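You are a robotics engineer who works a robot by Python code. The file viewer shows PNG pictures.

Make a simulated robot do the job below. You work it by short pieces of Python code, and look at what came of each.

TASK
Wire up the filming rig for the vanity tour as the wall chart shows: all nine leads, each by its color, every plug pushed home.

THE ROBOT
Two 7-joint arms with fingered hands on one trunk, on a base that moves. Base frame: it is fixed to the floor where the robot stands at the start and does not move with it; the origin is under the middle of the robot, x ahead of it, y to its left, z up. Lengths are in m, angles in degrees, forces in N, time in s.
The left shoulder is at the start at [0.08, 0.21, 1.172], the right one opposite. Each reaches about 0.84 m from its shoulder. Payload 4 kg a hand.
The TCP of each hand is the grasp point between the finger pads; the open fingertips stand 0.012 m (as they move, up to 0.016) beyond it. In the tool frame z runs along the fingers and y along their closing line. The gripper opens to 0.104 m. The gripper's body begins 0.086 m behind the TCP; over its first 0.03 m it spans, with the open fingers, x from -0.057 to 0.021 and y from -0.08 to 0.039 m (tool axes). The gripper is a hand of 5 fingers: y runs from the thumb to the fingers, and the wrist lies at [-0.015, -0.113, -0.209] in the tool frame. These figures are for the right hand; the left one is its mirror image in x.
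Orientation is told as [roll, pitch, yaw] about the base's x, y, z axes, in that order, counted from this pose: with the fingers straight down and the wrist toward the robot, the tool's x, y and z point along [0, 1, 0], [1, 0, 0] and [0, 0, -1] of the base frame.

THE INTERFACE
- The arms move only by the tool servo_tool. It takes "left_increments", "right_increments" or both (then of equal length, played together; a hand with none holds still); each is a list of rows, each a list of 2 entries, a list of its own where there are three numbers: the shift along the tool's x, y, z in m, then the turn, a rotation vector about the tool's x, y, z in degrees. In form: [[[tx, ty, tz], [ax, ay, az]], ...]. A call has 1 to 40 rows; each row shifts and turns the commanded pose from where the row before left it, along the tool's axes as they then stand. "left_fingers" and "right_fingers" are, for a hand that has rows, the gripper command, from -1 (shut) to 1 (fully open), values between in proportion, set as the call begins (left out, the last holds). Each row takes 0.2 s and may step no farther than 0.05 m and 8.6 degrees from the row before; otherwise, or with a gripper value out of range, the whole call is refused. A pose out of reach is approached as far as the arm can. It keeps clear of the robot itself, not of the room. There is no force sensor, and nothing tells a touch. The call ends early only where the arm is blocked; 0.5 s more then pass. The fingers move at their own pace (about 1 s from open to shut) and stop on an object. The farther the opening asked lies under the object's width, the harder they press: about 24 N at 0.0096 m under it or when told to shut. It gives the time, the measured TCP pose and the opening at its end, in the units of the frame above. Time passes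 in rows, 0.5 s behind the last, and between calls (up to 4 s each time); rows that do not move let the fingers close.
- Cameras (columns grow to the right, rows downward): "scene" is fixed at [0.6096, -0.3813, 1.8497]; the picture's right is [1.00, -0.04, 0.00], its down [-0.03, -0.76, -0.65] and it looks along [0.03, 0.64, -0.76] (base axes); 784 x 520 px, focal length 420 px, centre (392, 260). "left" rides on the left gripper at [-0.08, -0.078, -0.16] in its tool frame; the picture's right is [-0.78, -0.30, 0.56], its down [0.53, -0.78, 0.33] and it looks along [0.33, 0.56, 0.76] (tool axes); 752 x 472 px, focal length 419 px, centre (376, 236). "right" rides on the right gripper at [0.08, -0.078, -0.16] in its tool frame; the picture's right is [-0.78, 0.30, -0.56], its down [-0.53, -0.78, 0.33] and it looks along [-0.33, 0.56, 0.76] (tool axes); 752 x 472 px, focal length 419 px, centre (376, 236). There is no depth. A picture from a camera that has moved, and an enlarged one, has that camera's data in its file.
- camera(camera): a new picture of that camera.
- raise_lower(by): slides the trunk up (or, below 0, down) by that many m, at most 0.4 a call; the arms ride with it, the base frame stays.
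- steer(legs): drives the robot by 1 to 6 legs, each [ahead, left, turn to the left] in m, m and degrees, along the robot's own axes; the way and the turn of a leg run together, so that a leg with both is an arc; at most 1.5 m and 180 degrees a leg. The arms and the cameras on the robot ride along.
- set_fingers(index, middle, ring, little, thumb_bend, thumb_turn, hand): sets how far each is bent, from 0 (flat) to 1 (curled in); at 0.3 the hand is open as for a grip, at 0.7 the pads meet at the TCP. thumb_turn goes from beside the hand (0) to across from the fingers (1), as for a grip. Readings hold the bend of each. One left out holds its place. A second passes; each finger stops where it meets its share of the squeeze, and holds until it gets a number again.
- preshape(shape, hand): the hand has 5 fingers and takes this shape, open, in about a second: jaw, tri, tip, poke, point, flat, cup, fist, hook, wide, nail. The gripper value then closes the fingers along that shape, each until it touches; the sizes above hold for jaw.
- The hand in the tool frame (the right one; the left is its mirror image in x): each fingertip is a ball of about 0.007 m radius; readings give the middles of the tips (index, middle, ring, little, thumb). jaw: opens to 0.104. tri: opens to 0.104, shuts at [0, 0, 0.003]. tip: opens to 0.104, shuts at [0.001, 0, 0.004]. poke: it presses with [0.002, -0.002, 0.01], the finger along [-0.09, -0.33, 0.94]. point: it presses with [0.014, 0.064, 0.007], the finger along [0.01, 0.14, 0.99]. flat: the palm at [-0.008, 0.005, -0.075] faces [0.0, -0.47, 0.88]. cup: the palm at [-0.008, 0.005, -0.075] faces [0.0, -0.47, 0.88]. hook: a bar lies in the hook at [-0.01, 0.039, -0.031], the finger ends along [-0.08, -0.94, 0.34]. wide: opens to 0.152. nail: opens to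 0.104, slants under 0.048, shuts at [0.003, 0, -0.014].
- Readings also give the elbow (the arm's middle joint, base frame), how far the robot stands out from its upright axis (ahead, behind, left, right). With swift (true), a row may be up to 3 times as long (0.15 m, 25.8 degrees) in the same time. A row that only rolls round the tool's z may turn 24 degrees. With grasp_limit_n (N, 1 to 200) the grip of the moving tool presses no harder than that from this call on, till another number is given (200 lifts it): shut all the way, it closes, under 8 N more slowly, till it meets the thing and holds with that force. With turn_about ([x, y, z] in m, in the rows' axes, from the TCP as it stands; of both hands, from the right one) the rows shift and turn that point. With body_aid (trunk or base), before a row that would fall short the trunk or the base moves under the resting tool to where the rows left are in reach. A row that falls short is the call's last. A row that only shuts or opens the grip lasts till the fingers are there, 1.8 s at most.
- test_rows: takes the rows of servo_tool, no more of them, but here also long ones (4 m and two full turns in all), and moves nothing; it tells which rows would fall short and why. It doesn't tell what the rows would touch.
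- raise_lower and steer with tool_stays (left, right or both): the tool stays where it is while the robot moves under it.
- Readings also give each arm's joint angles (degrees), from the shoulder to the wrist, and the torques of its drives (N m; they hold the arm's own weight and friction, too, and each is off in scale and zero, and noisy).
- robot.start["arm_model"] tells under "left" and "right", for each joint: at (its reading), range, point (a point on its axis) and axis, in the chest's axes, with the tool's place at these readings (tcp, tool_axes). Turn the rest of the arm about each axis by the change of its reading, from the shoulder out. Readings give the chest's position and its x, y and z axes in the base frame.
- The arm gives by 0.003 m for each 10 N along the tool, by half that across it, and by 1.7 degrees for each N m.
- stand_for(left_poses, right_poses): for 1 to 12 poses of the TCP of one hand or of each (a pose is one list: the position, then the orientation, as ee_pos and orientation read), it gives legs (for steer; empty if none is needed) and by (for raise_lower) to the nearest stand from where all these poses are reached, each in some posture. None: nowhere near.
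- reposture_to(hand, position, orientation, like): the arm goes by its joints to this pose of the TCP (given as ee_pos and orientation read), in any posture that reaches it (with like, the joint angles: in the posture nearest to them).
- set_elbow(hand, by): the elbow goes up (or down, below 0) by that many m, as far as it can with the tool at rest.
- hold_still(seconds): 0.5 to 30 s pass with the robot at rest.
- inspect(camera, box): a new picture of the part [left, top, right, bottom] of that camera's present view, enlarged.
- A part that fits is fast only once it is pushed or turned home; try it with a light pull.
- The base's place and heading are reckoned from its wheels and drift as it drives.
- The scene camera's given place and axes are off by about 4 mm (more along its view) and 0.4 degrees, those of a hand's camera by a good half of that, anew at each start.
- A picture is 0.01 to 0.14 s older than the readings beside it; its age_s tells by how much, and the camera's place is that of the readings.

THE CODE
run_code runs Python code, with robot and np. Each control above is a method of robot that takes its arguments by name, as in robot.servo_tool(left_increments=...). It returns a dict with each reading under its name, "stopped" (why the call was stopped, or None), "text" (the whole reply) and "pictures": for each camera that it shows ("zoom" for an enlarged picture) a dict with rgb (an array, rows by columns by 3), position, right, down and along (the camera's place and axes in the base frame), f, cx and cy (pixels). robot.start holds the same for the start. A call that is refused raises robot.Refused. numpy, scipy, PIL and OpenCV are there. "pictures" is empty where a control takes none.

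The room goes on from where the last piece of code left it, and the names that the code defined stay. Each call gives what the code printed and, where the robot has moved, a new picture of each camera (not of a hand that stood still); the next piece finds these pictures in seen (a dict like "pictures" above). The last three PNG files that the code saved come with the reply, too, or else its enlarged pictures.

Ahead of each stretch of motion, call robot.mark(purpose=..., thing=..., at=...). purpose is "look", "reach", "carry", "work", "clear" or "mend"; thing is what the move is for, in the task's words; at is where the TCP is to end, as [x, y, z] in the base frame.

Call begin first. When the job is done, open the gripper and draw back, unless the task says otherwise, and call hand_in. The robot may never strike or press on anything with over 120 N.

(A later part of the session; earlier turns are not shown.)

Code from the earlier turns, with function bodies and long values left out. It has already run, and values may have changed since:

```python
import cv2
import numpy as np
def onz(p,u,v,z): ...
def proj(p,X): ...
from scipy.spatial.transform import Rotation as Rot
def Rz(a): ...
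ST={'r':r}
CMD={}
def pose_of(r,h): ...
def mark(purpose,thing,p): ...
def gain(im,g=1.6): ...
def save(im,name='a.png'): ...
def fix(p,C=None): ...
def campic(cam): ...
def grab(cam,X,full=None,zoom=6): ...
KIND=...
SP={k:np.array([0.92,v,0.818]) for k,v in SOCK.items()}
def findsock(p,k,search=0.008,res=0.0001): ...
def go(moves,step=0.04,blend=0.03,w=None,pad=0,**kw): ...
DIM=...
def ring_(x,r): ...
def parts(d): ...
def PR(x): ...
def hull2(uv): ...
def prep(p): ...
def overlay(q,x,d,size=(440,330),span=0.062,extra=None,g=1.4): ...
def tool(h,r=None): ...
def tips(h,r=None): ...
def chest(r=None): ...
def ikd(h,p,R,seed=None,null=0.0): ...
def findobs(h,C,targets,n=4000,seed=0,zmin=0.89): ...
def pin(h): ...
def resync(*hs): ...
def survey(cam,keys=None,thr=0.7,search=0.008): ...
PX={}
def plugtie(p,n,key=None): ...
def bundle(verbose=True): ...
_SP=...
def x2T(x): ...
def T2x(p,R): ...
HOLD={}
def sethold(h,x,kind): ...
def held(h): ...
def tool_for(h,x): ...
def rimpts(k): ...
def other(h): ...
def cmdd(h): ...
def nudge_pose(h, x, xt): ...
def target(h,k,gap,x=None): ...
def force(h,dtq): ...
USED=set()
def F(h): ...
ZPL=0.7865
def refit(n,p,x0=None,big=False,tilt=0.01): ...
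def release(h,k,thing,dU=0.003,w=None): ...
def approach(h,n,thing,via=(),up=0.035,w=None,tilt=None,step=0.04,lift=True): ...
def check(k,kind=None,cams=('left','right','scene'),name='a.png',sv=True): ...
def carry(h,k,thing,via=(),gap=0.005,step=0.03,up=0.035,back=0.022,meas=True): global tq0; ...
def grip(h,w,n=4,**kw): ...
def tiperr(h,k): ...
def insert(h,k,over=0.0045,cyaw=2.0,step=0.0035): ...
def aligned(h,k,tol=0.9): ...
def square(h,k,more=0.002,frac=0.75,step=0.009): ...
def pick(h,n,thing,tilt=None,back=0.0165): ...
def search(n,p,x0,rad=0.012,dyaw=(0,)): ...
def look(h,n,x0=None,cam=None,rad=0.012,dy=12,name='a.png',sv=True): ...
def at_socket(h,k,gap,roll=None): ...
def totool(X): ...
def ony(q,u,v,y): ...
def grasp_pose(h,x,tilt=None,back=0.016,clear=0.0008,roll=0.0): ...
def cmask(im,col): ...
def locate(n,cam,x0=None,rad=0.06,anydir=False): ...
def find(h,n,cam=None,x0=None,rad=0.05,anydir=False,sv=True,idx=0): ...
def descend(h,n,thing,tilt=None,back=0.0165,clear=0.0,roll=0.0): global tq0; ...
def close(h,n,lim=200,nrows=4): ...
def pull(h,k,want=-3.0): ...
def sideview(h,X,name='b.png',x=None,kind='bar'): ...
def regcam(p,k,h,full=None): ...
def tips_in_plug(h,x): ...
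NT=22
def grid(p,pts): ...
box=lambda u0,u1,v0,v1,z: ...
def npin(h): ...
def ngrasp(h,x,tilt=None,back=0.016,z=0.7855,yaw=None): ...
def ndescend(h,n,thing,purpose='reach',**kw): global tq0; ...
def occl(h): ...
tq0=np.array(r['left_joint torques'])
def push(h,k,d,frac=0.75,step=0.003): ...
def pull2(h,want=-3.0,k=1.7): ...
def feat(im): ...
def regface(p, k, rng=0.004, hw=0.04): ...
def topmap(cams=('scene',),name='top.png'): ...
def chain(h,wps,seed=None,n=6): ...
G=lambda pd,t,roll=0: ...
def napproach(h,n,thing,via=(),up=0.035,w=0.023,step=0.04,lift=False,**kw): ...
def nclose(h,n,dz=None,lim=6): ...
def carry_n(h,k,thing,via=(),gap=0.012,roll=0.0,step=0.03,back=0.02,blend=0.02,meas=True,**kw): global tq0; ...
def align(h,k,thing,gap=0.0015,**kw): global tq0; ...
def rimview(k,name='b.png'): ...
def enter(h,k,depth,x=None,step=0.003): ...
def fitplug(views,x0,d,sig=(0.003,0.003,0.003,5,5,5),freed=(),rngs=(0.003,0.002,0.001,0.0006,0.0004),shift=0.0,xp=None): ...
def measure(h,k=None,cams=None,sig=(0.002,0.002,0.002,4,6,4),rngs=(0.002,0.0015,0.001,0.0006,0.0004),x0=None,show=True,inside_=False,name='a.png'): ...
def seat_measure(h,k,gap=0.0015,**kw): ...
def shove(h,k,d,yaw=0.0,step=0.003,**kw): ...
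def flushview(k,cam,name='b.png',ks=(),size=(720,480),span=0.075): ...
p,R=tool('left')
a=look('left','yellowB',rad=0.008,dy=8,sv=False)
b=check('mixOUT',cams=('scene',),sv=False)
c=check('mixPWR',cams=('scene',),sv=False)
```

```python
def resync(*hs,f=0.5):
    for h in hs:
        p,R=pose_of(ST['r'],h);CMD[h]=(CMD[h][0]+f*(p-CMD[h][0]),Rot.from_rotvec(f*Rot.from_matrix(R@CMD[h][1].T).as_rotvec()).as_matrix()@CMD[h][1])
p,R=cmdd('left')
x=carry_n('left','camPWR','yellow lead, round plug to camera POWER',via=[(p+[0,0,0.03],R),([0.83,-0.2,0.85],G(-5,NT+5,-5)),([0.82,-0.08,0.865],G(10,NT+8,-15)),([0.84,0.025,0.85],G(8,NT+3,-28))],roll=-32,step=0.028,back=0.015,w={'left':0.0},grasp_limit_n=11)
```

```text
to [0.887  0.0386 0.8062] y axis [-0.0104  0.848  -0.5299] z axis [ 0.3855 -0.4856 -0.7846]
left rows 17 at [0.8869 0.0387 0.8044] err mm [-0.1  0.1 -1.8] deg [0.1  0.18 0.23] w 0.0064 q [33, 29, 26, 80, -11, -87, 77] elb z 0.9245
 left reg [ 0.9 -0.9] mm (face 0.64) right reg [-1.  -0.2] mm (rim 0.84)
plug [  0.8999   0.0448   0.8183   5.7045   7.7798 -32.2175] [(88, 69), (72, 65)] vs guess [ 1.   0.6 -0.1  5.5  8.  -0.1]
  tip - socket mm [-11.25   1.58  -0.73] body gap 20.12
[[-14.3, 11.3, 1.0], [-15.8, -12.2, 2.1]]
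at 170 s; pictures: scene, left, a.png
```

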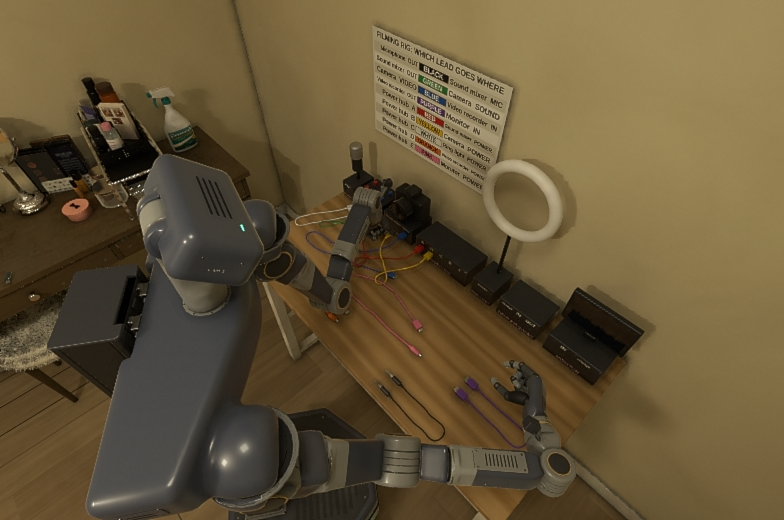

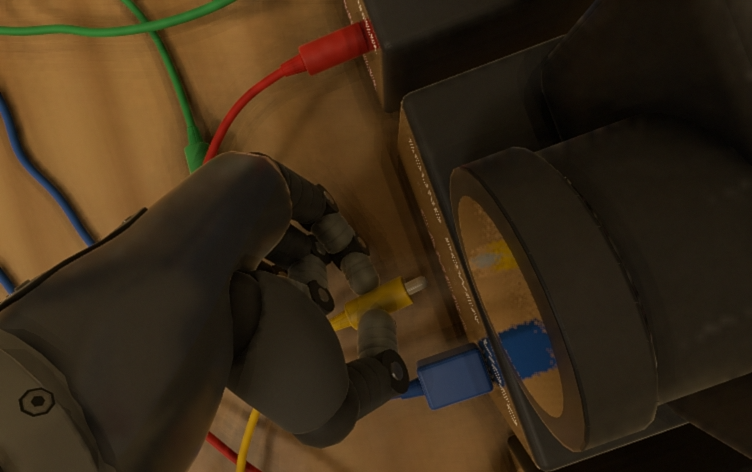

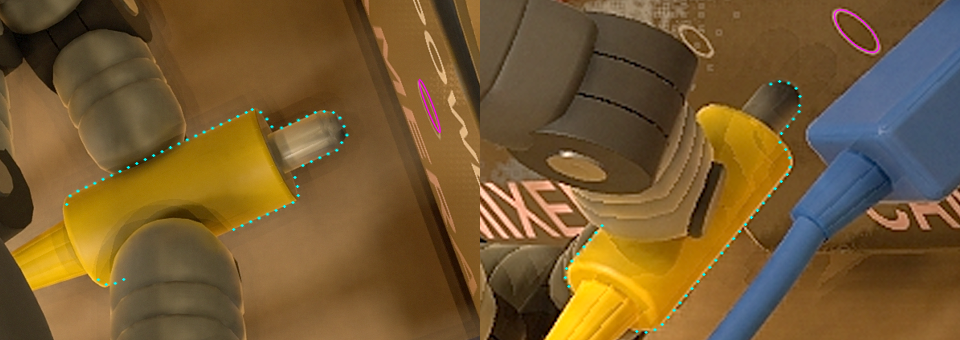

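```python
def target(h,k,gap,x=None,keep=0.0):
    x=ST['x'] if x is None else x;kind=HOLD[h][2];xt=np.r_[0,0,0,x[3]*keep,x[4]*keep,0. if 'H' in DIM[kind] else x[5]]
    xt[:3]=SP[k]-[max(gap,0),0,0]-PR(xt)@[DIM[kind]['tl']+min(gap,0),0,0];return xt
def align(h,k,thing,gap=0.0015,keep=0.0,**kw):
    global tq0
    x0=target(h,k,gap,keep=keep);p,R=nudge_pose(h,ST['x'],x0);mark('work',thing,p+[gap+DIM[HOLD[h][2]]['tl'],0,0])
    r=go({h:[(p,R)]},step=0.008,pad=2,**kw);tq0=np.array(r[h+'_joint torques'])
    x=measure(h,k,x0=x0,rngs=(0.003,0.002,0.001,0.0006,0.0004));print(tips_in_plug(h,x).tolist());return x
p=grab('right',[0.78,-0.08,0.79],None,2.6);save(gain(p['rgb'],1.3),'b.png')
x=align('left','camPWR','yellow lead, round plug into camera POWER',gap=0.004,keep=0.85,w={'left':0.0},grasp_limit_n=15)
```

```text
left rows 1 at [0.8936 0.0359 0.807 ] err mm [-0.2 -1.4 -0.4] deg [-0.31  0.11  0.29] w 0.0064 q [33, 31, 26, 78, -12, -88, 76] elb z 0.9304
 left reg [-1.  -1.1] mm (face 0.55) right reg [-0.6 -0. ] mm (face 0.78)
plug [  0.9068   0.0442   0.8204   5.9069   7.9377 -32.7935] [(88, 77), (71, 66)] vs guess [-0.3  0.8  1.2  1.1  1.3 -0.6]
  tip - socket mm [-4.34  1.    1.37] body gap 13.21
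[[-14.3, 9.3, 0.4], [-16.2, -12.5, 1.4]]
at 171 s; pictures: scene, left, b.png, a.png
```

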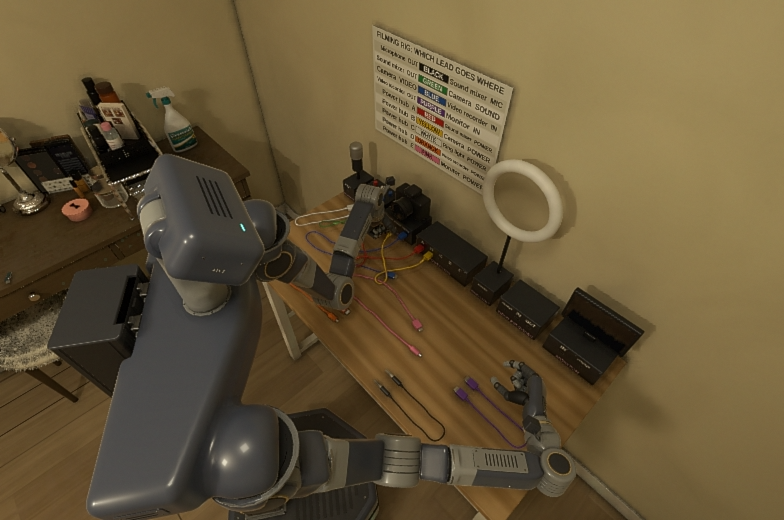

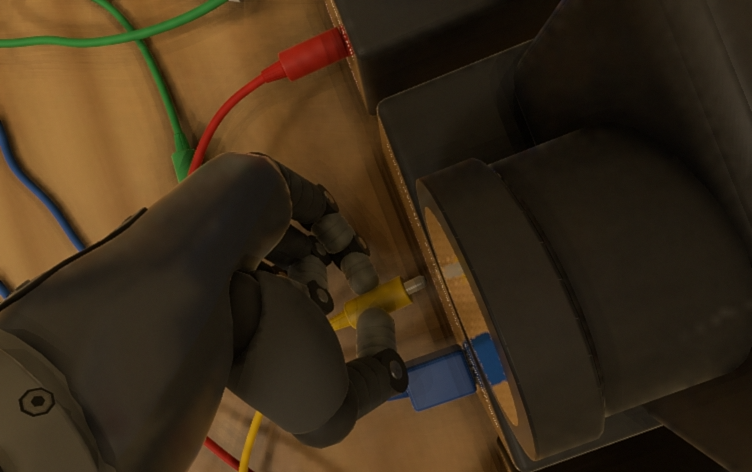

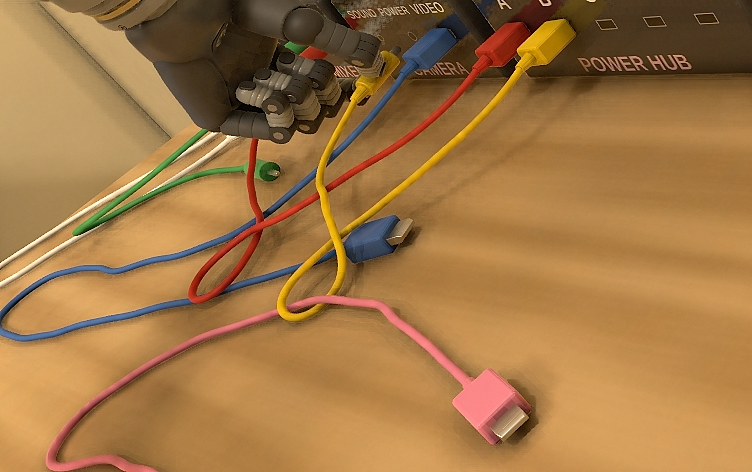

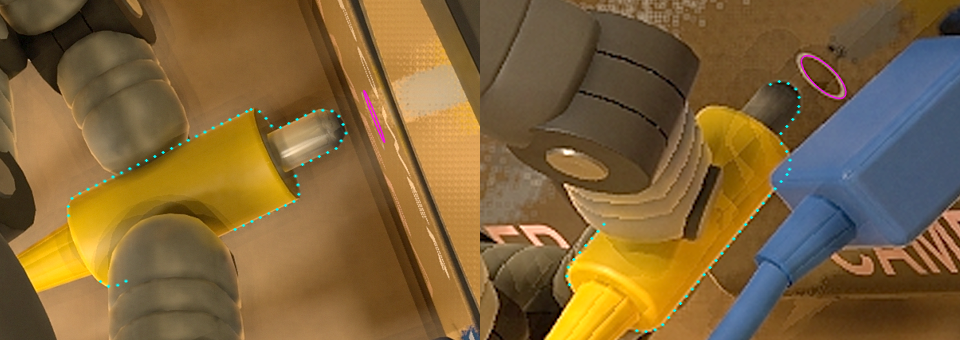

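```python
def enter(h,k,depth,keep=0.0,step=0.003):
    x=ST['x'];g=-tiperr(h,k)[0]*0.001
    wp=[nudge_pose(h,x,target(h,k,max(g-0.001,0.0005),keep=keep)),nudge_pose(h,x,target(h,k,-min(depth,0.0025),keep=keep))]
    if keep or depth>0.0025:wp.append(nudge_pose(h,x,target(h,k,-depth,keep=keep*0.3)))
    r=go({h:wp},step=step if not keep else 0.006,blend=0.0005,pad=1);print('F',F(h))
    x=measure(h,k,x0=target(h,k,-depth*0.7,keep=keep*0.3),inside_=True,name='b.png',sig=(0.003,0.001,0.001,4,4,3),rngs=(0.003,0.002,0.001,0.0006,0.0004));print(tips_in_plug(h,x).tolist());return x
x=enter('left','camPWR',0.004,keep=1.0)
```

```text
left rows 10 at [0.8979 0.039  0.8096] err mm [-2.4  0.9  1.1] deg [0.04 0.32 0.19] w 0.0051 q [36, 37, 24, 70, -14, -92, 72] elb z 0.945
F [2.3 0.1 0.6]
 left reg None mm (none) right reg [-0.4  0.1] mm (face 0.73)
plug [  0.9136   0.044    0.8225   1.9384   6.9681 -32.3829] [(61, 46), (53, 32)] vs guess [-0.2  0.1  2.5  0.2  4.6  0.4]
  tip - socket mm [2.55 0.18 3.36] body gap 6.38
[[-16.5, 10.9, 2.6], [-16.3, -10.8, 3.1]]
at 173 s; pictures: scene, left, b.png
```

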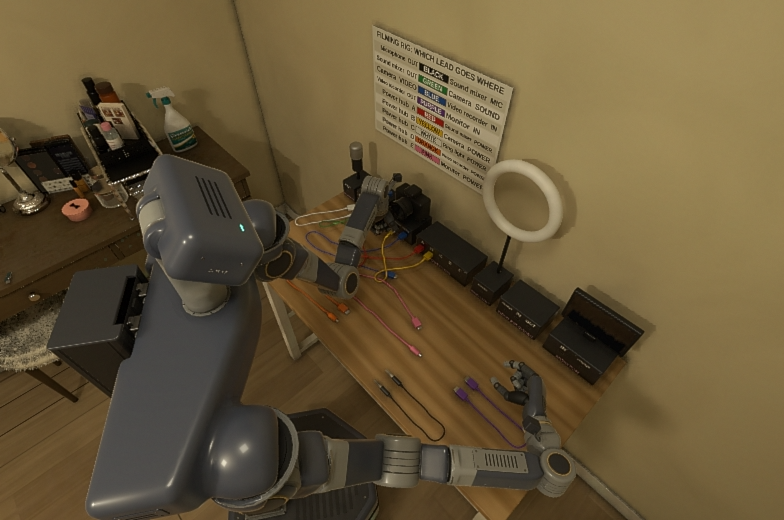

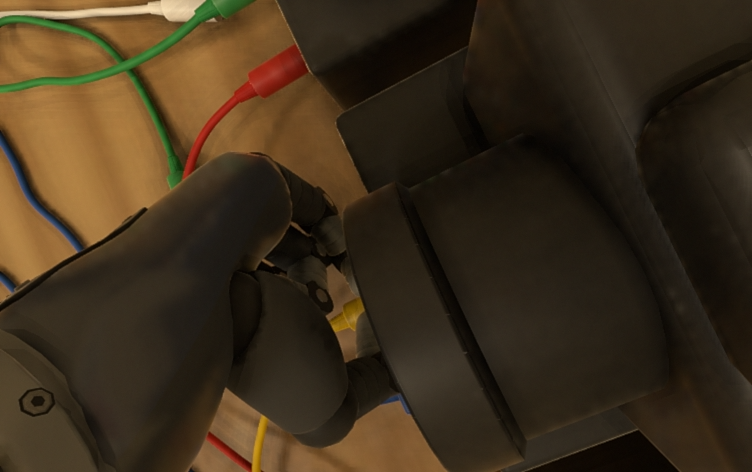

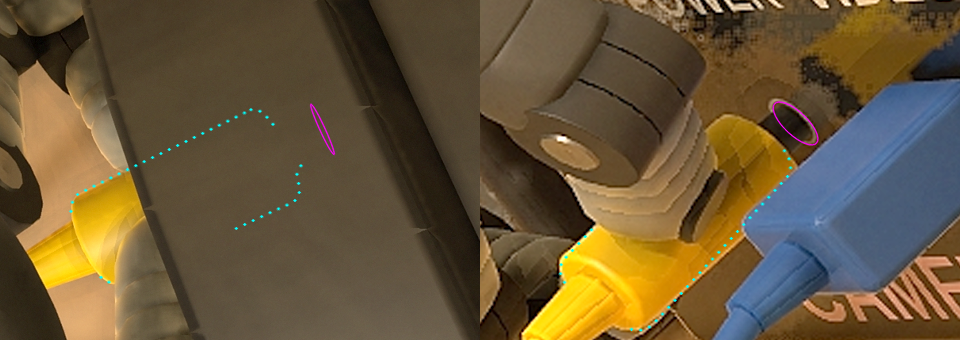

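```python
def flushview(k,cam,name='b.png',ks=(),size=(560,380),span=0.07,gap=0.0,sv=True):
    p=grab(cam,SP[k]-[0.012,0,0],None,6 if cam!='left' else 4);dd,sc=regface(grab(cam,SP[k],None,6),k,0.006);q=prep(p);q['position']=q['position']+dd
    x=np.r_[SP[k]-[gap,0,0],0,0,0];d=DIM[KIND[k]];ex=[]
    for kk in (k,)+tuple(ks):
        P=parts(DIM[KIND[kk]])[0]+SP[kk]-[gap*(kk==k),0,0];uv=proj(q,P);ex.append(P[hull2(uv)])
    ex.append(np.array([SP[k]-[gap+0.028,0,0],SP[k]-[gap+0.05,0,0]]))
    im=overlay(dict(q,occ=[SP[k]+0.2*_SP]),x,d,size,span,ex,1.7);print(k,cam,'reg',round(sc,2))
    if sv:save(im,name)
    return im
flushview('camPWR','right',ks=('camVID',),gap=0.006)
print(tool('left')[1][:,2],tips('left')[[0,4]])
```

```text
camPWR right reg 0.73
[ 0.245  -0.5185 -0.8192] [[0.8973 0.054  0.8169]
 [0.8967 0.036  0.8289]]
at 173 s; pictures: b.png
```

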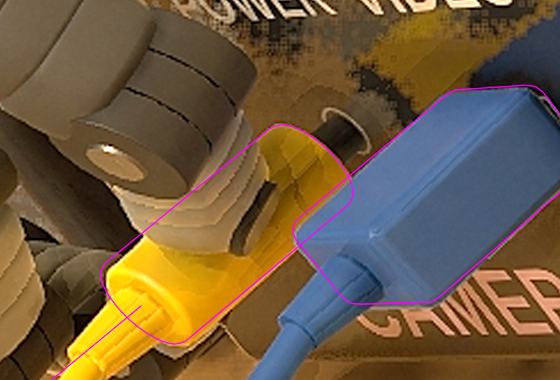

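```python
def shove(h,k,d,yaw=0.0,dz=0.0,dv=0.0,step=0.003,ks=(),**kw):
    p,R=cmdd(h);pm,_=tool(h);dR=Rz(yaw*(1 if h=='left' else -1))
    r=go({h:[(p+[d,dv,dz]+(dR-np.eye(3))@(pm-SP[k]),dR@R)]},step=step,pad=1,**kw);print('F',F(h),'tips',tips(h)[[0,4]].round(4).tolist());flushview(k,other(h),ks=ks);return r
r=shove('left','camPWR',0.013,1.5,0.0007,ks=('camVID',),w={'left':0.0},grasp_limit_n=200)
```

```text
left rows 7 at [0.909  0.0385 0.8099] err mm [-4.5  1.   0.7] deg [-0.18  0.73  0.42] w 0.0049 q [36, 39, 24, 67, -16, -92, 74] elb z 0.954
F [13.5  0.   1.1] tips [[0.9084, 0.0528, 0.8164], [0.906, 0.0368, 0.8294]]
camPWR right reg 0.62
at 175 s; pictures: scene, left, b.png
```

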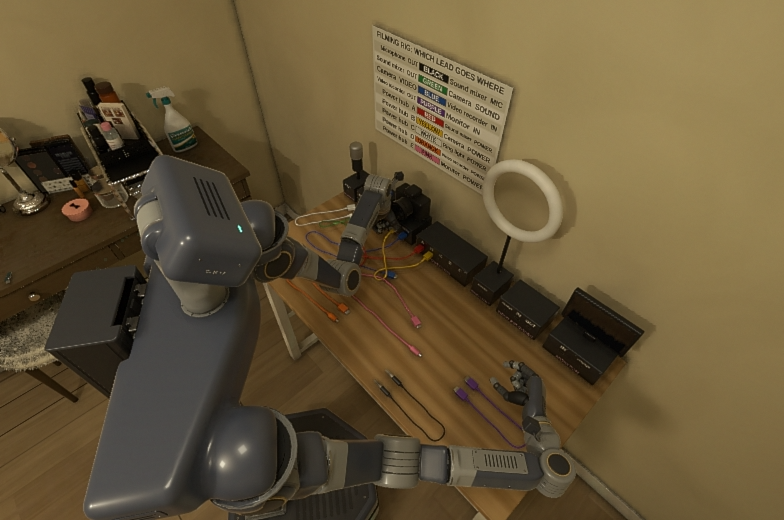

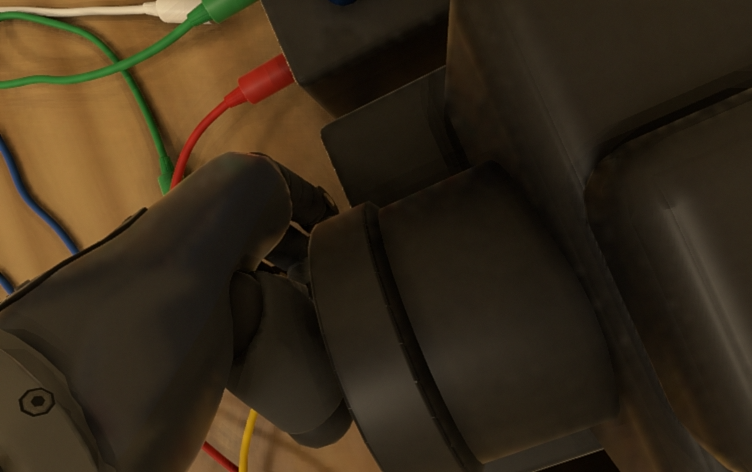

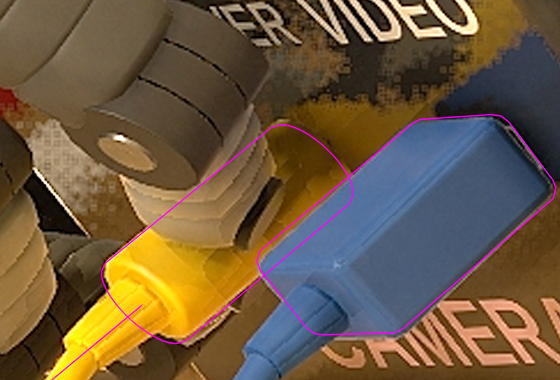

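```python
f=pull2('left',-3.5,1.65)
flushview('camPWR','right',ks=('camVID',),size=(420,290))
if f<-1.5:
    r=release('left','camPWR','yellow lead, round plug',dU=0.002,w=0.022)
    p,R=cmdd('left');mark('reach','green lead, second plug',[0.81,0.13,0.772])
    r=go({'left':[(p+[-0.008,0.013,0.026],R),(p+[-0.045,0.025,0.055],R),([0.80,0.11,0.86],G(-50,NT))]},step=0.04)
    save(find('left','green1',x0=[0.815,0.115,0,-75,0,0],rad=0.035,sv=False))
```

```text
left rows 5 at [0.9055 0.0381 0.8098] err mm [2.4 0.7 0.6] deg [-0.16  0.14  0.1 ] w 0.0047 q [35, 38, 24, 69, -15, -92, 74] elb z 0.9446
pull F [-4.1 -0.6  1.4]
camPWR right reg 0.62
left rows 1 at [0.9049 0.0381 0.8082] err mm [-0.2  0.7 -1. ] deg [-0.16  0.14  0.3 ] w 0.0247 q [35, 38, 24, 69, -15, -92, 74] elb z 0.9456
left rows 13 at [0.8001 0.1115 0.8601] err mm [0.1 1.5 0.1] deg [-0.41  0.18  0.14] w 0.0226 q [50, 14, 25, 104, 14, -79, 6] elb z 0.8958
green1 left blobs [([0.823, 0.137], -94, 336)]
green1 left [  0.8215   0.1204 -95.1109] [(101, 75)] shift [-0.3 -2.9] -1.0
at 181 s; pictures: scene, left, b.png, a.png
```

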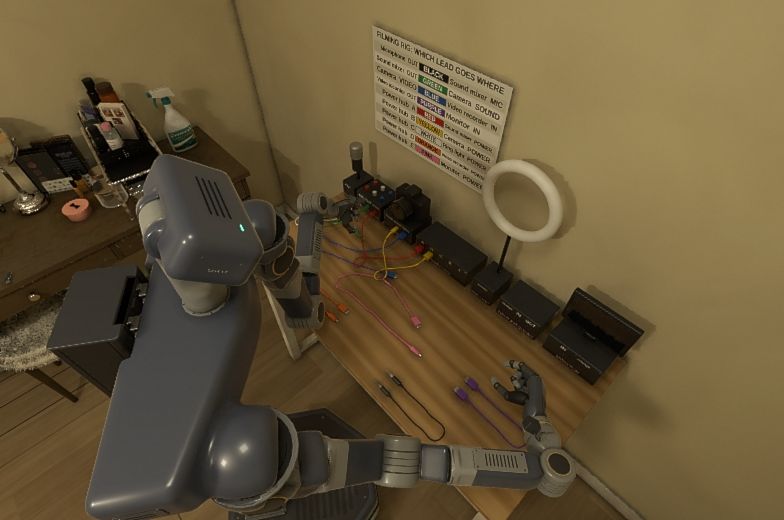

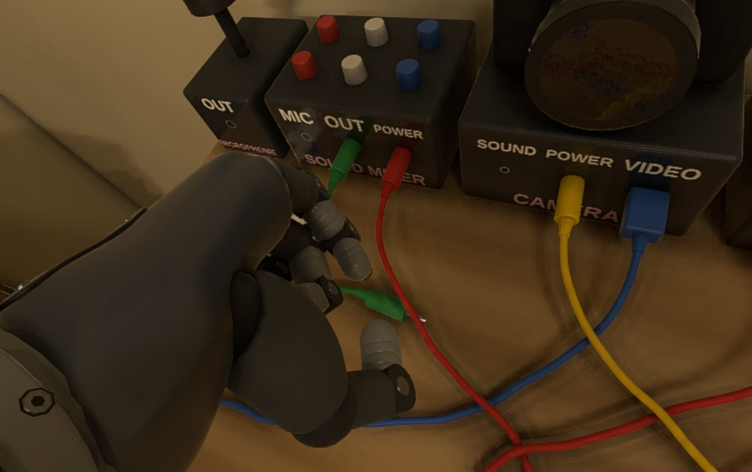

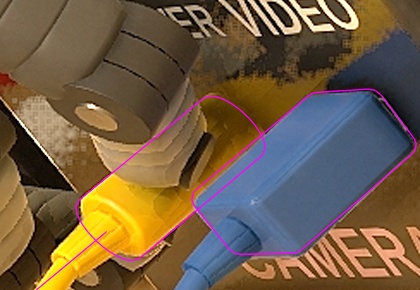

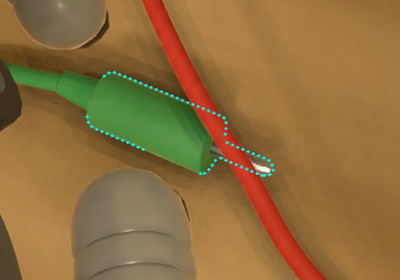

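```python
def trace(col,pa,pts,others,zr=(0.78,0.83)):
    qa=fix(pa);ms=[(fix(p),cv2.distanceTransform((~cmask(p['rgb'],col)).astype(np.uint8),cv2.DIST_L2,3)-cv2.distanceTransform(cmask(p['rgb'],col).astype(np.uint8),cv2.DIST_L2,3)) for p in others]
    for uv in pts:
        Xs=np.array([onz(qa,*uv,z) for z in np.arange(zr[0],zr[1],0.0005)]);o=[]
        for q,dt in ms:
            u=proj(q,Xs);d=dt[np.clip(u[:,1].astype(int),0,dt.shape[0]-1),np.clip(u[:,0].astype(int),0,dt.shape[1]-1)];i=d.argmin();o.append((Xs[i].round(3).tolist(),round(float(d[i]),1)))
        print(col,uv,o)
Lf=campic('left');pr=grab('right',[0.81,0.14,0.79],None,5);ps=grab('scene',[0.81,0.14,0.79],None,6)
trace('red',Lf,[(382,215),(381,245),(390,277),(408,308),(430,346),(460,380),(490,410)],[ps,pr])
save(np.hstack([gain(pr['rgb'],1.3),gain(ps['rgb'][:472],1.3)]))
check('camPWR',cams=('left','right','scene'),name='b.png')
```

```text
red (382, 215) [([0.871, 0.152, 0.815], -2.7), ([0.87, 0.151, 0.817], -5.5)]
red (381, 245) [([0.853, 0.147, 0.809], -2.7), ([0.851, 0.145, 0.813], -6.0)]
red (390, 277) [([0.84, 0.139, 0.79], -2.9), ([0.833, 0.132, 0.809], -5.7)]
red (408, 308) [([0.825, 0.121, 0.787], -2.9), ([0.819, 0.116, 0.806], -5.7)]
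red (430, 346) [([0.807, 0.101, 0.782], -2.3), ([0.803, 0.097, 0.801], -5.7)]
red (460, 380) [([0.792, 0.076, 0.794], -2.9), ([0.791, 0.076, 0.799], -6.7)]
red (490, 410) [([0.782, 0.057, 0.797], -2.9), ([0.782, 0.057, 0.798], -7.0)]
camPWR gap mm -0.26 angles [ 3.1  2.  -2.8] [(61, 61), (72, 62), (63, 63)]
at 181 s; pictures: a.png, b.png
```

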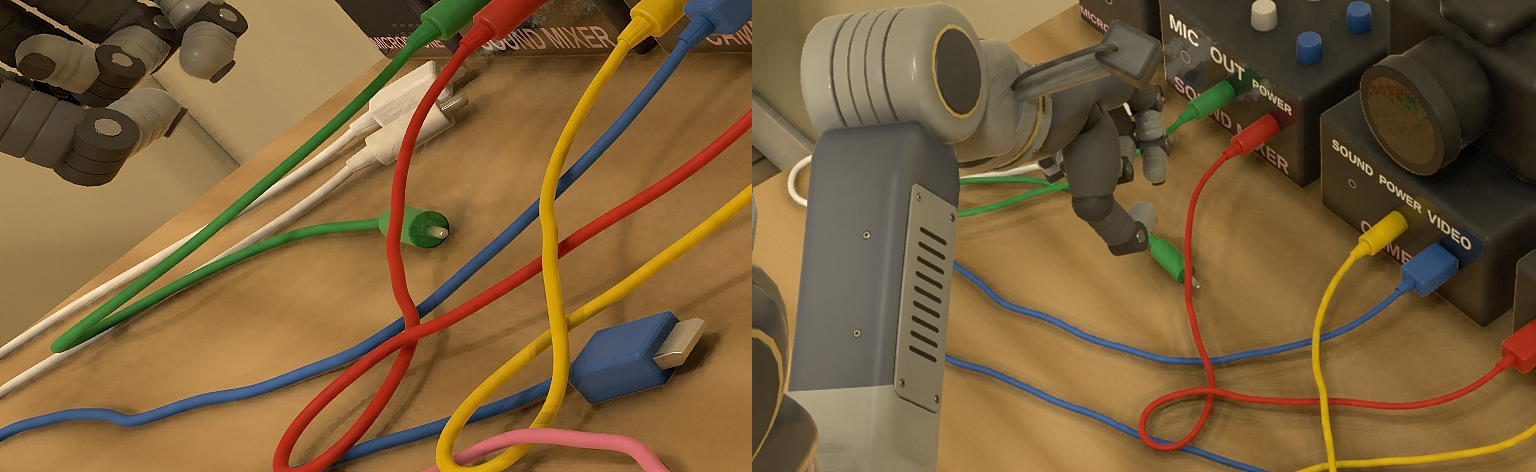

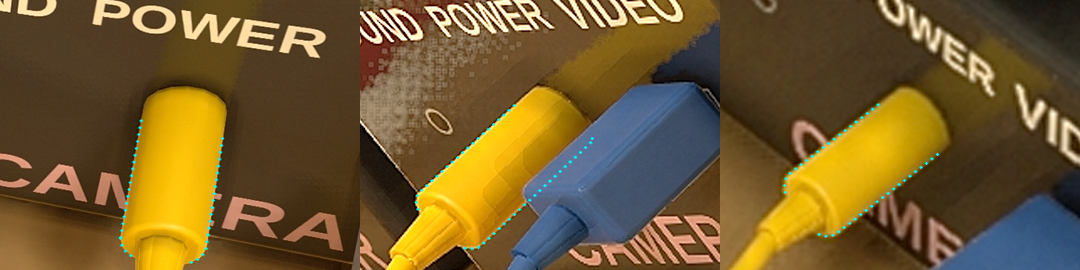

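```python
r=ndescend('left','green1','green lead, second plug',back=0.0195,yaw=-62,tilt=16,z=0.8)
im=look('left','green1',rad=0.004,dy=4,sv=False);print(tips_in_plug('left',PX['green1']))
pr=grab('right',[0.82,0.14,0.795],None,6);pl_=grab('left',[0.825,0.14,0.79],None,2.6);save(np.hstack([gain(pl_['rgb'],1.4),gain(pr['rgb'],1.4)]))
```

```text
left rows 9 at [0.825  0.1369 0.7856] err mm [ 0.3 -1.3  0.4] deg [0.04 0.14 0.24] w 0.0226 q [54, 19, 24, 84, 17, -70, -14] elb z 0.9041
tips [[0.8404, 0.1464, 0.7994], [0.8077, 0.1287, 0.8013]] F [-1.  -0.2  2.4] [[-0.0027, 0.018, -0.0136], [0.0087, -0.0037, -0.0468], [0.0243, -0.0071, -0.0547], [0.0361, -0.0082, -0.0616], [-0.0033, -0.0192, -0.0153]]
green1 left [  0.8222   0.1202 -95.3328] [(98, 77)] shift [ 0.7 -0.2] -0.2
[[-27.8  15.7  12.9]
 [ -7.1 -15.2  14.8]]
at 183 s; pictures: scene, left, a.png
```

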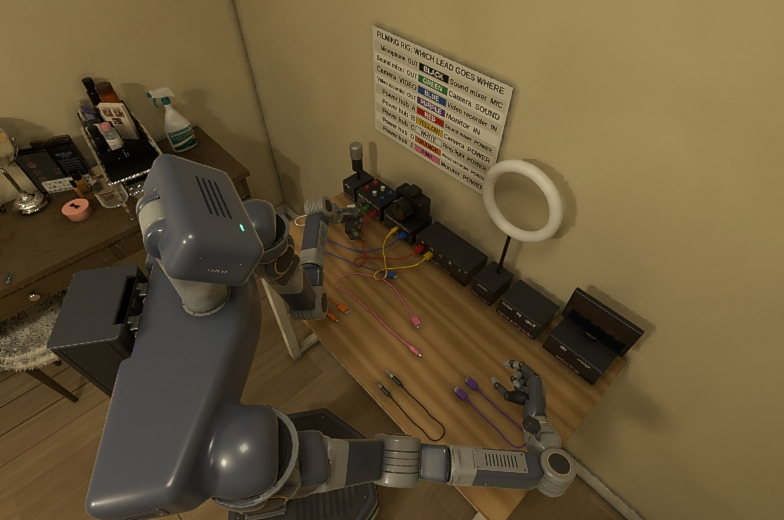

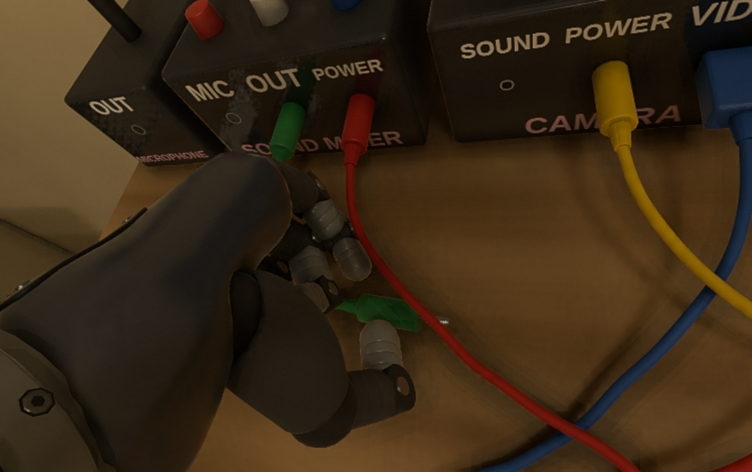

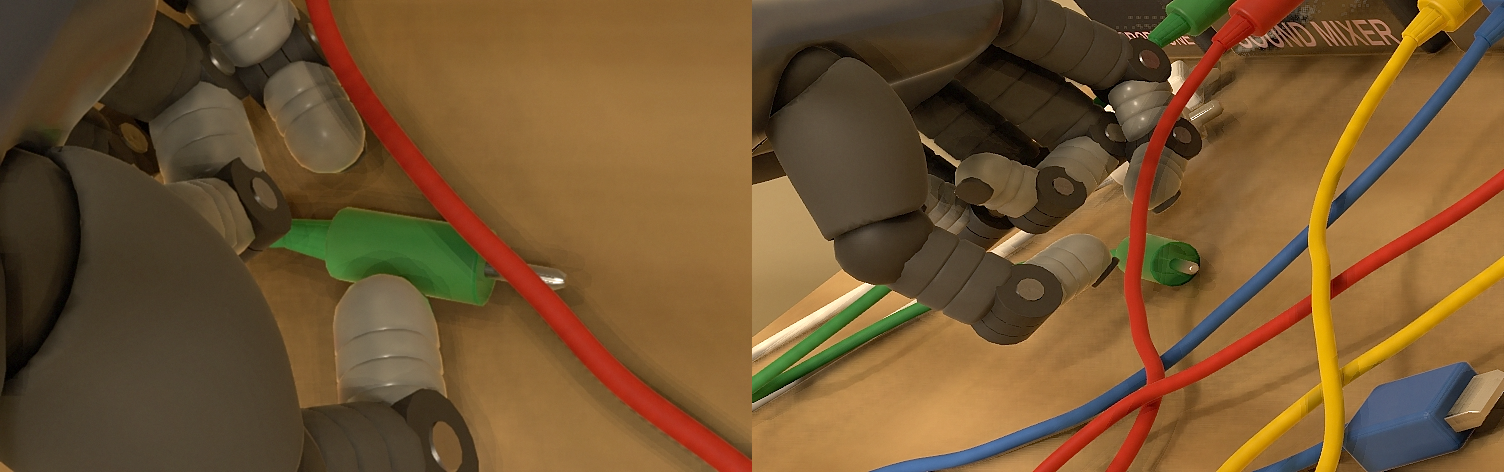

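```python
p,R=cmdd('left');R2=Rz(-5)@R;c=p+R@npin('left');p2=c+[-0.0005,0.001,-0.0148]-R2@npin('left')
r=go({'left':[(p2,R2)]},step=0.008);print(tips('left')[[0,4]],F('left'))
PX['green1']=np.r_[0.8265,0.1215,ZPL,-80,0,0]
x=nclose('left','green1')
```

```text
left rows 6 at [0.8235 0.1386 0.7723] err mm [-0.6 -0.5  1.9] deg [0.24 0.21 0.34] w 0.0226 q [56, 20, 24, 81, 20, -70, -21] elb z 0.9068
[[0.8396 0.1467 0.7861]
 [0.8056 0.1327 0.7886]] [-1.3 -0.5 -0.3]
left rows 1 at [0.823  0.1402 0.7727] err mm [-1.   1.1  2.8] deg [0.37 0.16 0.34] w 0.0095 q [56, 20, 24, 80, 20, -70, -22] elb z 0.9058
[-0.003, 0.0097, -0.0141] [-0.0032, -0.0128, -0.0164] F [-0.9 -0.1 -1.1]

plug [  0.8257   0.1187   0.7887 -79.8344   0.2348   0.0688] [(101, 78)] vs guess [-0.8 -2.8  2.2  0.2  0.2  0.1]
[[-24.7, 10.4, -1.5], [-20.0, -11.6, 0.8]]
at 185 s; pictures: scene, left, g.png
```

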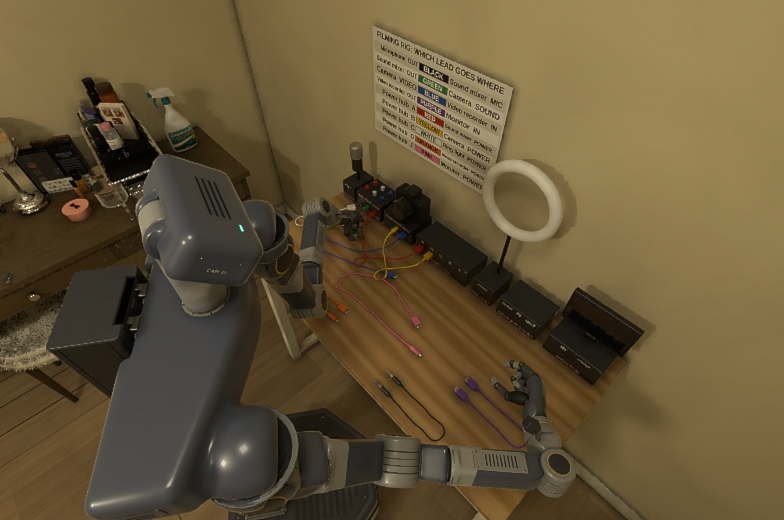

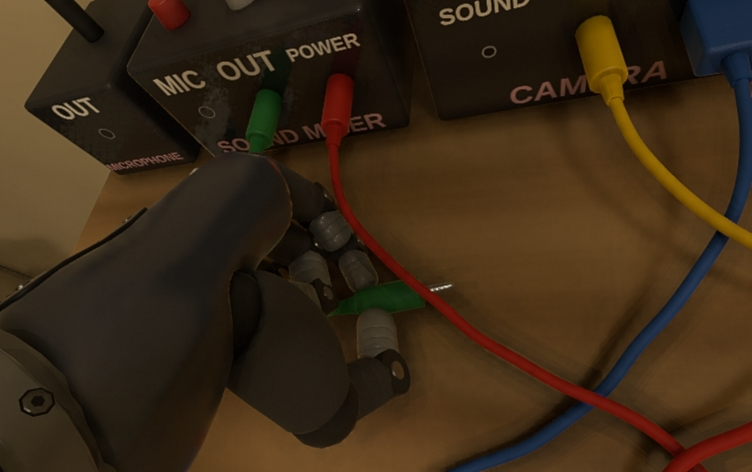

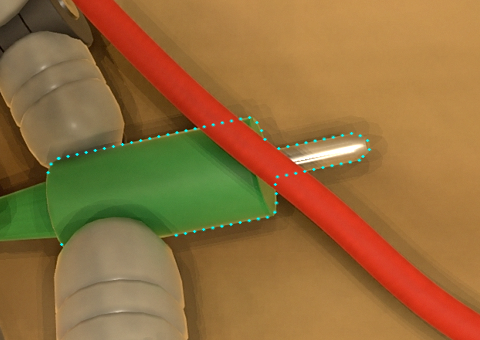

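```python
def measure(h,k=None,cams=None,sig=(0.002,0.002,0.002,4,6,4),rngs=(0.002,0.0015,0.001,0.0006,0.0004),x0=None,show=True,inside_=False,name='a.png'):
    x0=held(h) if x0 is None else x0;kind=HOLD[h][2];d=dict(DIM[kind]);vs=[];msg=''
    for c in cams or(h,other(h)):
        full=campic(c);p=grab(c,x0[:3]+PR(x0)@[(d['tl']-d['L'])/2+0.005,0,0],full,(3.3 if kind=='big' else 4.2) if c==h else 6)
        if p is None:continue
        p['occ']=occl(h);q=fix(p)
        for kk in USED:   # seated plugs in front of this one
            if abs(SP[kk][1]-x0[1])<0.1 and (q['position'][1]-x0[1])*(SP[kk][1]-x0[1])>0:
                B=parts(DIM[KIND[kk]])[0];p['occ']=p['occ']+[SP[kk]+B*[1.05,1.25,1.3],SP[kk]+np.vstack([ring_(-0.028,0.006),ring_(-0.055,0.006)])]
        if k:
            g=grab(c,SP[k],full,4.0 if c==h else 6);duv=None;how='none'
            if g is not None:
                qg=fix(g);off,sc,_=(None,0,0) if inside_ else findsock(g,k,0.004 if c!=other(h) else 0.014)
                if sc>0.8:duv=(proj(qg,SP[k]+off)-proj(qg,SP[k]))/qg['f'];how='rim %.2f'%sc
                elif c=='scene':duv=np.zeros(2);how='fixed'
                elif qg['position'][0]<0.918:
                    dd,sc=regface(g,k,0.004 if c==h else 0.006);how='face %.2f'%sc
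                    if sc>0.42:duv=(proj(dict(qg,position=qg['position']+dd),SP[k])-proj(qg,SP[k]))/qg['f']
            if duv is not None:p['cx']+=duv[0]*p['f'];p['cy']+=duv[1]*p['f']
            else:p['shift']=0.008
            msg+=' %s reg %s mm (%s)'%(c,None if duv is None else (duv*np.linalg.norm(SP[k]-q['position'])*1000).round(1),how)
            if inside_: p['occ']=p['occ']+[SP[k]+np.array([[a,b,cc] for a in(-0.0003,0.035) for b in(-0.009,0.009) for cc in((-0.004,0.035) if c==h and q['position'][0]>0.918 else (-0.004,0.004))])]
        vs.append(p)
    x,_,info,qq=fitplug(vs,x0,d,sig=sig,rngs=rngs,shift=0.00008)
    sethold(h,x,kind);ST['x']=x;ST['qq']=qq;ST['info']=info
    s=msg+'\nplug '+str(x.round(4))+' '+str(info)+' vs guess '+str(np.r_[(x-x0)[:3]*1000,(x-x0)[3:]].round(1))
    if k:
        tip=x[:3]+PR(x)@[d['tl'],0,0];s+='\n  tip - socket mm '+str(((tip-SP[k])*1000).round(2))+' body gap '+str(round((SP[k][0]-x[0])*1000,2))
    print(s)
    if show: save(np.hstack([overlay(q,x,d,(440,320),0.085 if kind=='big' else 0.066,[rimpts(k)] if k else None,1.7) for q in qq]),name)
    return x
p,R=cmdd('left')
carry_n('left','camSND','green lead, second plug to camera SOUND',via=[(p+[-0.002,0.002,0.007],R),(p+[-0.018,0.016,0.011],R),(p+[-0.02,0.014,0.05],R),([0.825,0.115,0.845],G(-25,20,-12))],roll=-27,gap=0.022,step=0.025,blend=0.01,back=0.012,meas=False,w={'left':0.0},grasp_limit_n=11)
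x=measure('left','camSND',cams=('left','right','scene'),rngs=(0.004,0.003,0.002,0.001,0.0006,0.0004),sig=(0.003,0.003,0.003,8,8,1));print(tips_in_plug('left',x).tolist())
```

```text
to [0.8628 0.0778 0.8056] y axis [-0.2279  0.8676 -0.442 ] z axis [ 0.2579 -0.384  -0.8866]
left rows 24 at [0.8626 0.0786 0.8062] err mm [-0.2  0.8  0.6] deg [0.15 0.35 0.27] w 0.007 q [35, 36, 26, 73, -25, -96, 79] elb z 0.9431
 left reg [1.5 0.3] mm (face 0.57) right reg [-1.4  0.4] mm (rim 0.83) scene reg [ 0. -0.] mm (rim 0.88)
plug [  0.883    0.0841   0.8187   1.6183   0.6995 -26.754 ] [(100, 97), (70, 57), (37, 36)] vs guess [-1.4 -0.8 -2.1  1.3  1.1  0.1]
  tip - socket mm [-23.54   0.43  -1.43] body gap 37.03
[[-22.2, 11.1, 0.7], [-18.6, -12.4, 2.4]]
at 191 s; pictures: scene, left, a.png
```

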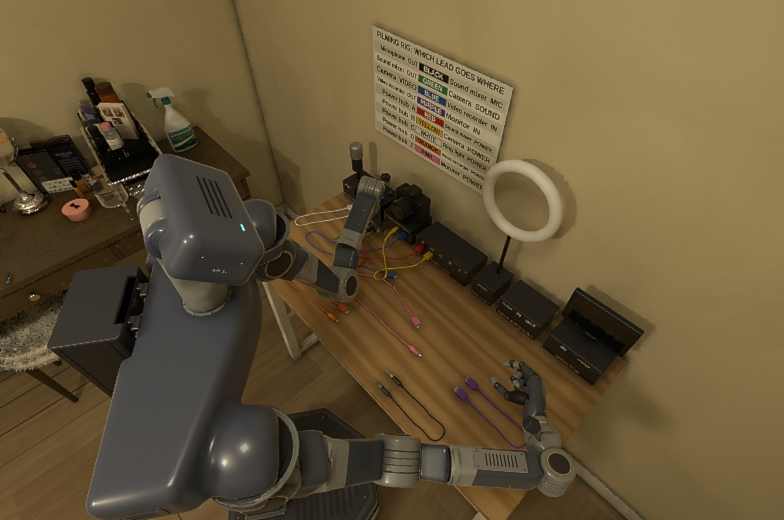

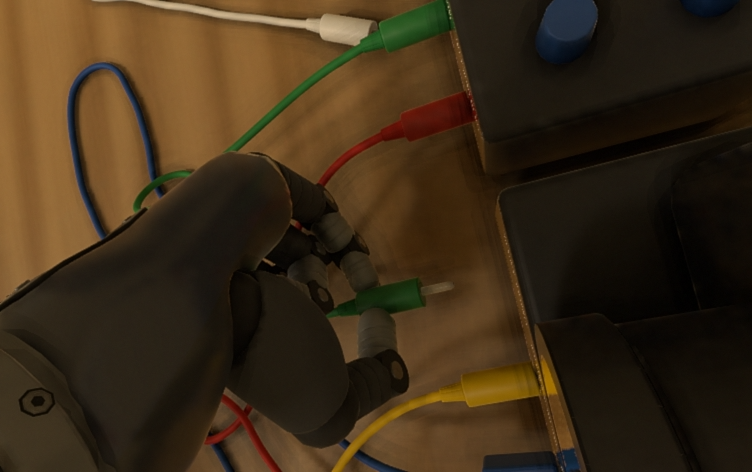

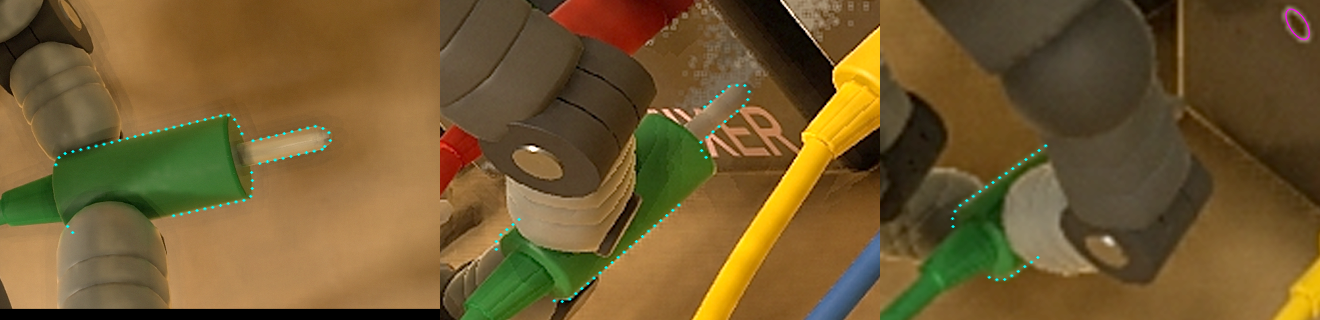

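```python
def align(h,k,thing,gap=0.0015,keep=0.0,cams=None,**kw):
    global tq0
    x=ST['x'];x0=target(h,k,gap,keep=keep);g=-tiperr(h,k)[0]*0.001;wp=[nudge_pose(h,x,x0)]
    if g-gap>0.01:wp=[nudge_pose(h,x,target(h,k,gap+0.008,keep=keep))]+wp
    mark('work',thing,wp[-1][0]+[gap+DIM[HOLD[h][2]]['tl'],0,0])
    r=go({h:wp},step=0.008,pad=2,blend=0.003,**kw);tq0=np.array(r[h+'_joint torques'])
    x=measure(h,k,x0=x0,cams=cams,rngs=(0.003,0.002,0.001,0.0006,0.0004));print(tips_in_plug(h,x).tolist());return x
x=align('left','camSND','green lead, second plug into camera SOUND',gap=0.0025,cams=('left','right','scene'),w={'left':0.0},grasp_limit_n=15)
```

```text
left rows 6 at [0.8825 0.0783 0.8095] err mm [-1.   0.   2.1] deg [ 0.   -0.11  0.36] w 0.0068 q [36, 40, 26, 68, -26, -95, 79] elb z 0.9529
 left reg None mm (none) right reg [-0.9  0.5] mm (face 0.65) scene reg [0. 0.] mm (fixed)
plug [  0.9046   0.0828   0.8209  -1.3531  -0.0466 -37.5987] [(101, 85), (47, 42), (33, 33)] vs guess [  0.6  -1.2   0.7  -1.4  -0.  -10.8]
  tip - socket mm [-1.93 -1.54  0.66] body gap 15.43
[[-23.9, 10.3, 3.3], [-19.9, -13.0, 0.7]]
at 192 s; pictures: scene, left, a.png
```

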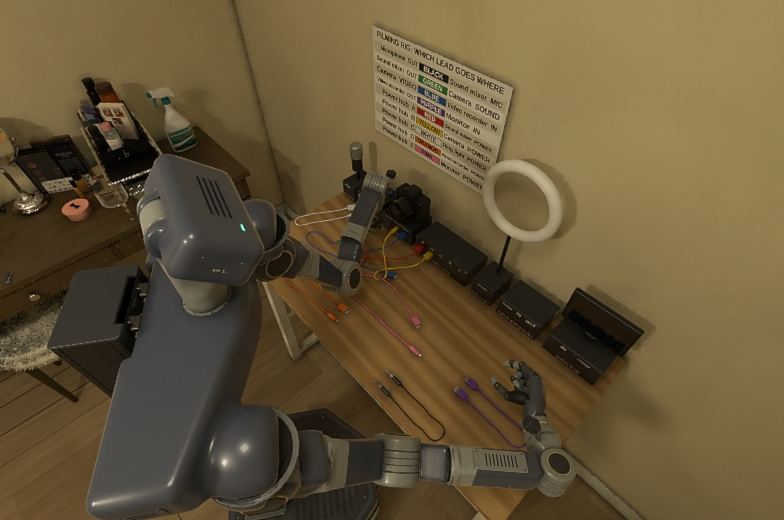

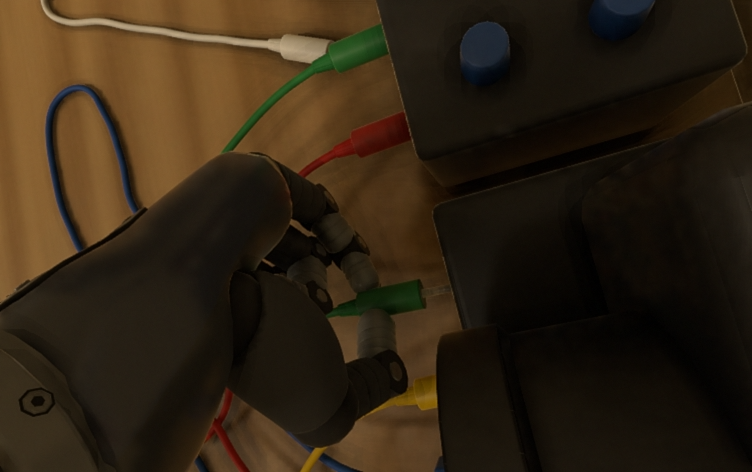

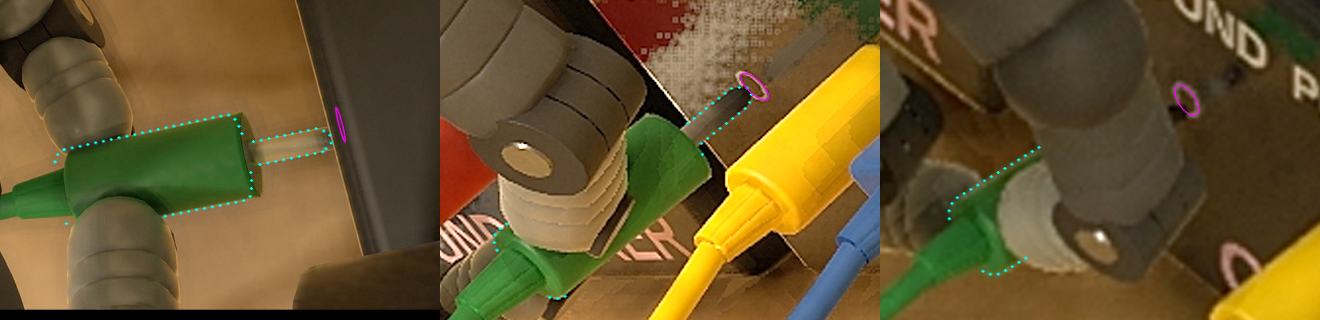

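```python
import inspect as _i
x=measure('left','camSND',cams=('left','right','scene'),rngs=(0.002,0.001,0.0006,0.0004))
```

```text
 left reg None mm (none) right reg [-0.9  0.4] mm (face 0.65) scene reg [0. 0.] mm (fixed)
plug [  0.9046   0.083    0.8209  -1.5385  -0.0005 -47.3831] [(102, 85), (45, 43), (34, 34)] vs guess [ 0.1  0.1 -0.1 -0.2  0.  -9.8]
  tip - socket mm [-1.86 -1.46  0.59] body gap 15.36
at 192 s; pictures: a.png
```

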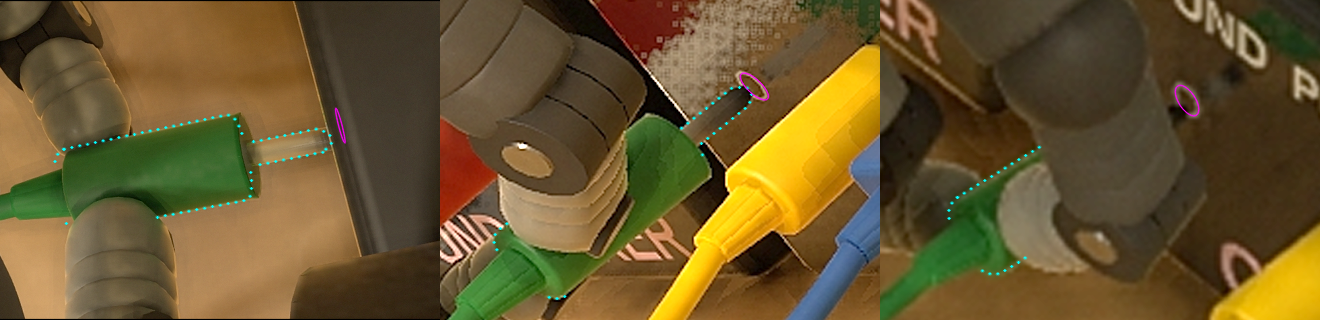

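```python
p=campic('left');q=fix(p)
im=gain(p['rgb'],1.3).copy()
for k in ['mixPWR','camSND','camPWR','camVID','mixOUT']:
    uv=proj(q,SP[k]);cv2.circle(im,(int(uv[0]),int(uv[1])),3,(255,0,255),1)
print(q['position'])
save(im,'a.png')
```

```text
[0.9369 0.0962 0.9967]
at 192 s; pictures: a.png
```

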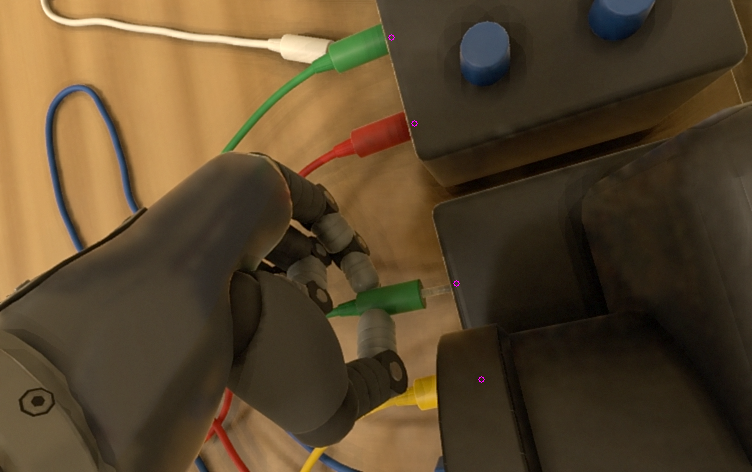

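```python
full=campic('left');ims=[]
for k in ['mixOUT','mixPWR','camPWR']:
    d=DIM[KIND[k]];p=grab('left',SP[k]-[0.018,0,0],full,4.5)
    p['occ']=occl('left')+[SP[k]+np.array([[a,b,cc] for a in(-0.003 if k!='camPWR' else -0.014,0.035) for b in(-0.012,0.012) for cc in(-0.004,0.035)])]
    x,_,info,qq=fitplug([p],np.r_[SP[k],0,0,0],d,sig=(0.002,0.003,0.00001,3,1,1),shift=0.00001)
    print(k,((x[:3]-SP[k])*1000).round(2),x[3:].round(1),info)
    ims.append(overlay(qq[0],x,d,(440,320),0.066,None,1.7))
save(np.hstack(ims),'a.png')
```

```text
mixOUT [ 0.43  0.42 -0.  ] [ 0.   1.2 -0.3] [(58, 58)]
mixPWR [ 0.71  0.14 -0.  ] [1.6 0.5 0. ] [(56, 55)]
camPWR [ 0.52 -0.89 -0.  ] [ 1.8  0.8 -0. ] [(18, 18)]
at 192 s; pictures: a.png
```

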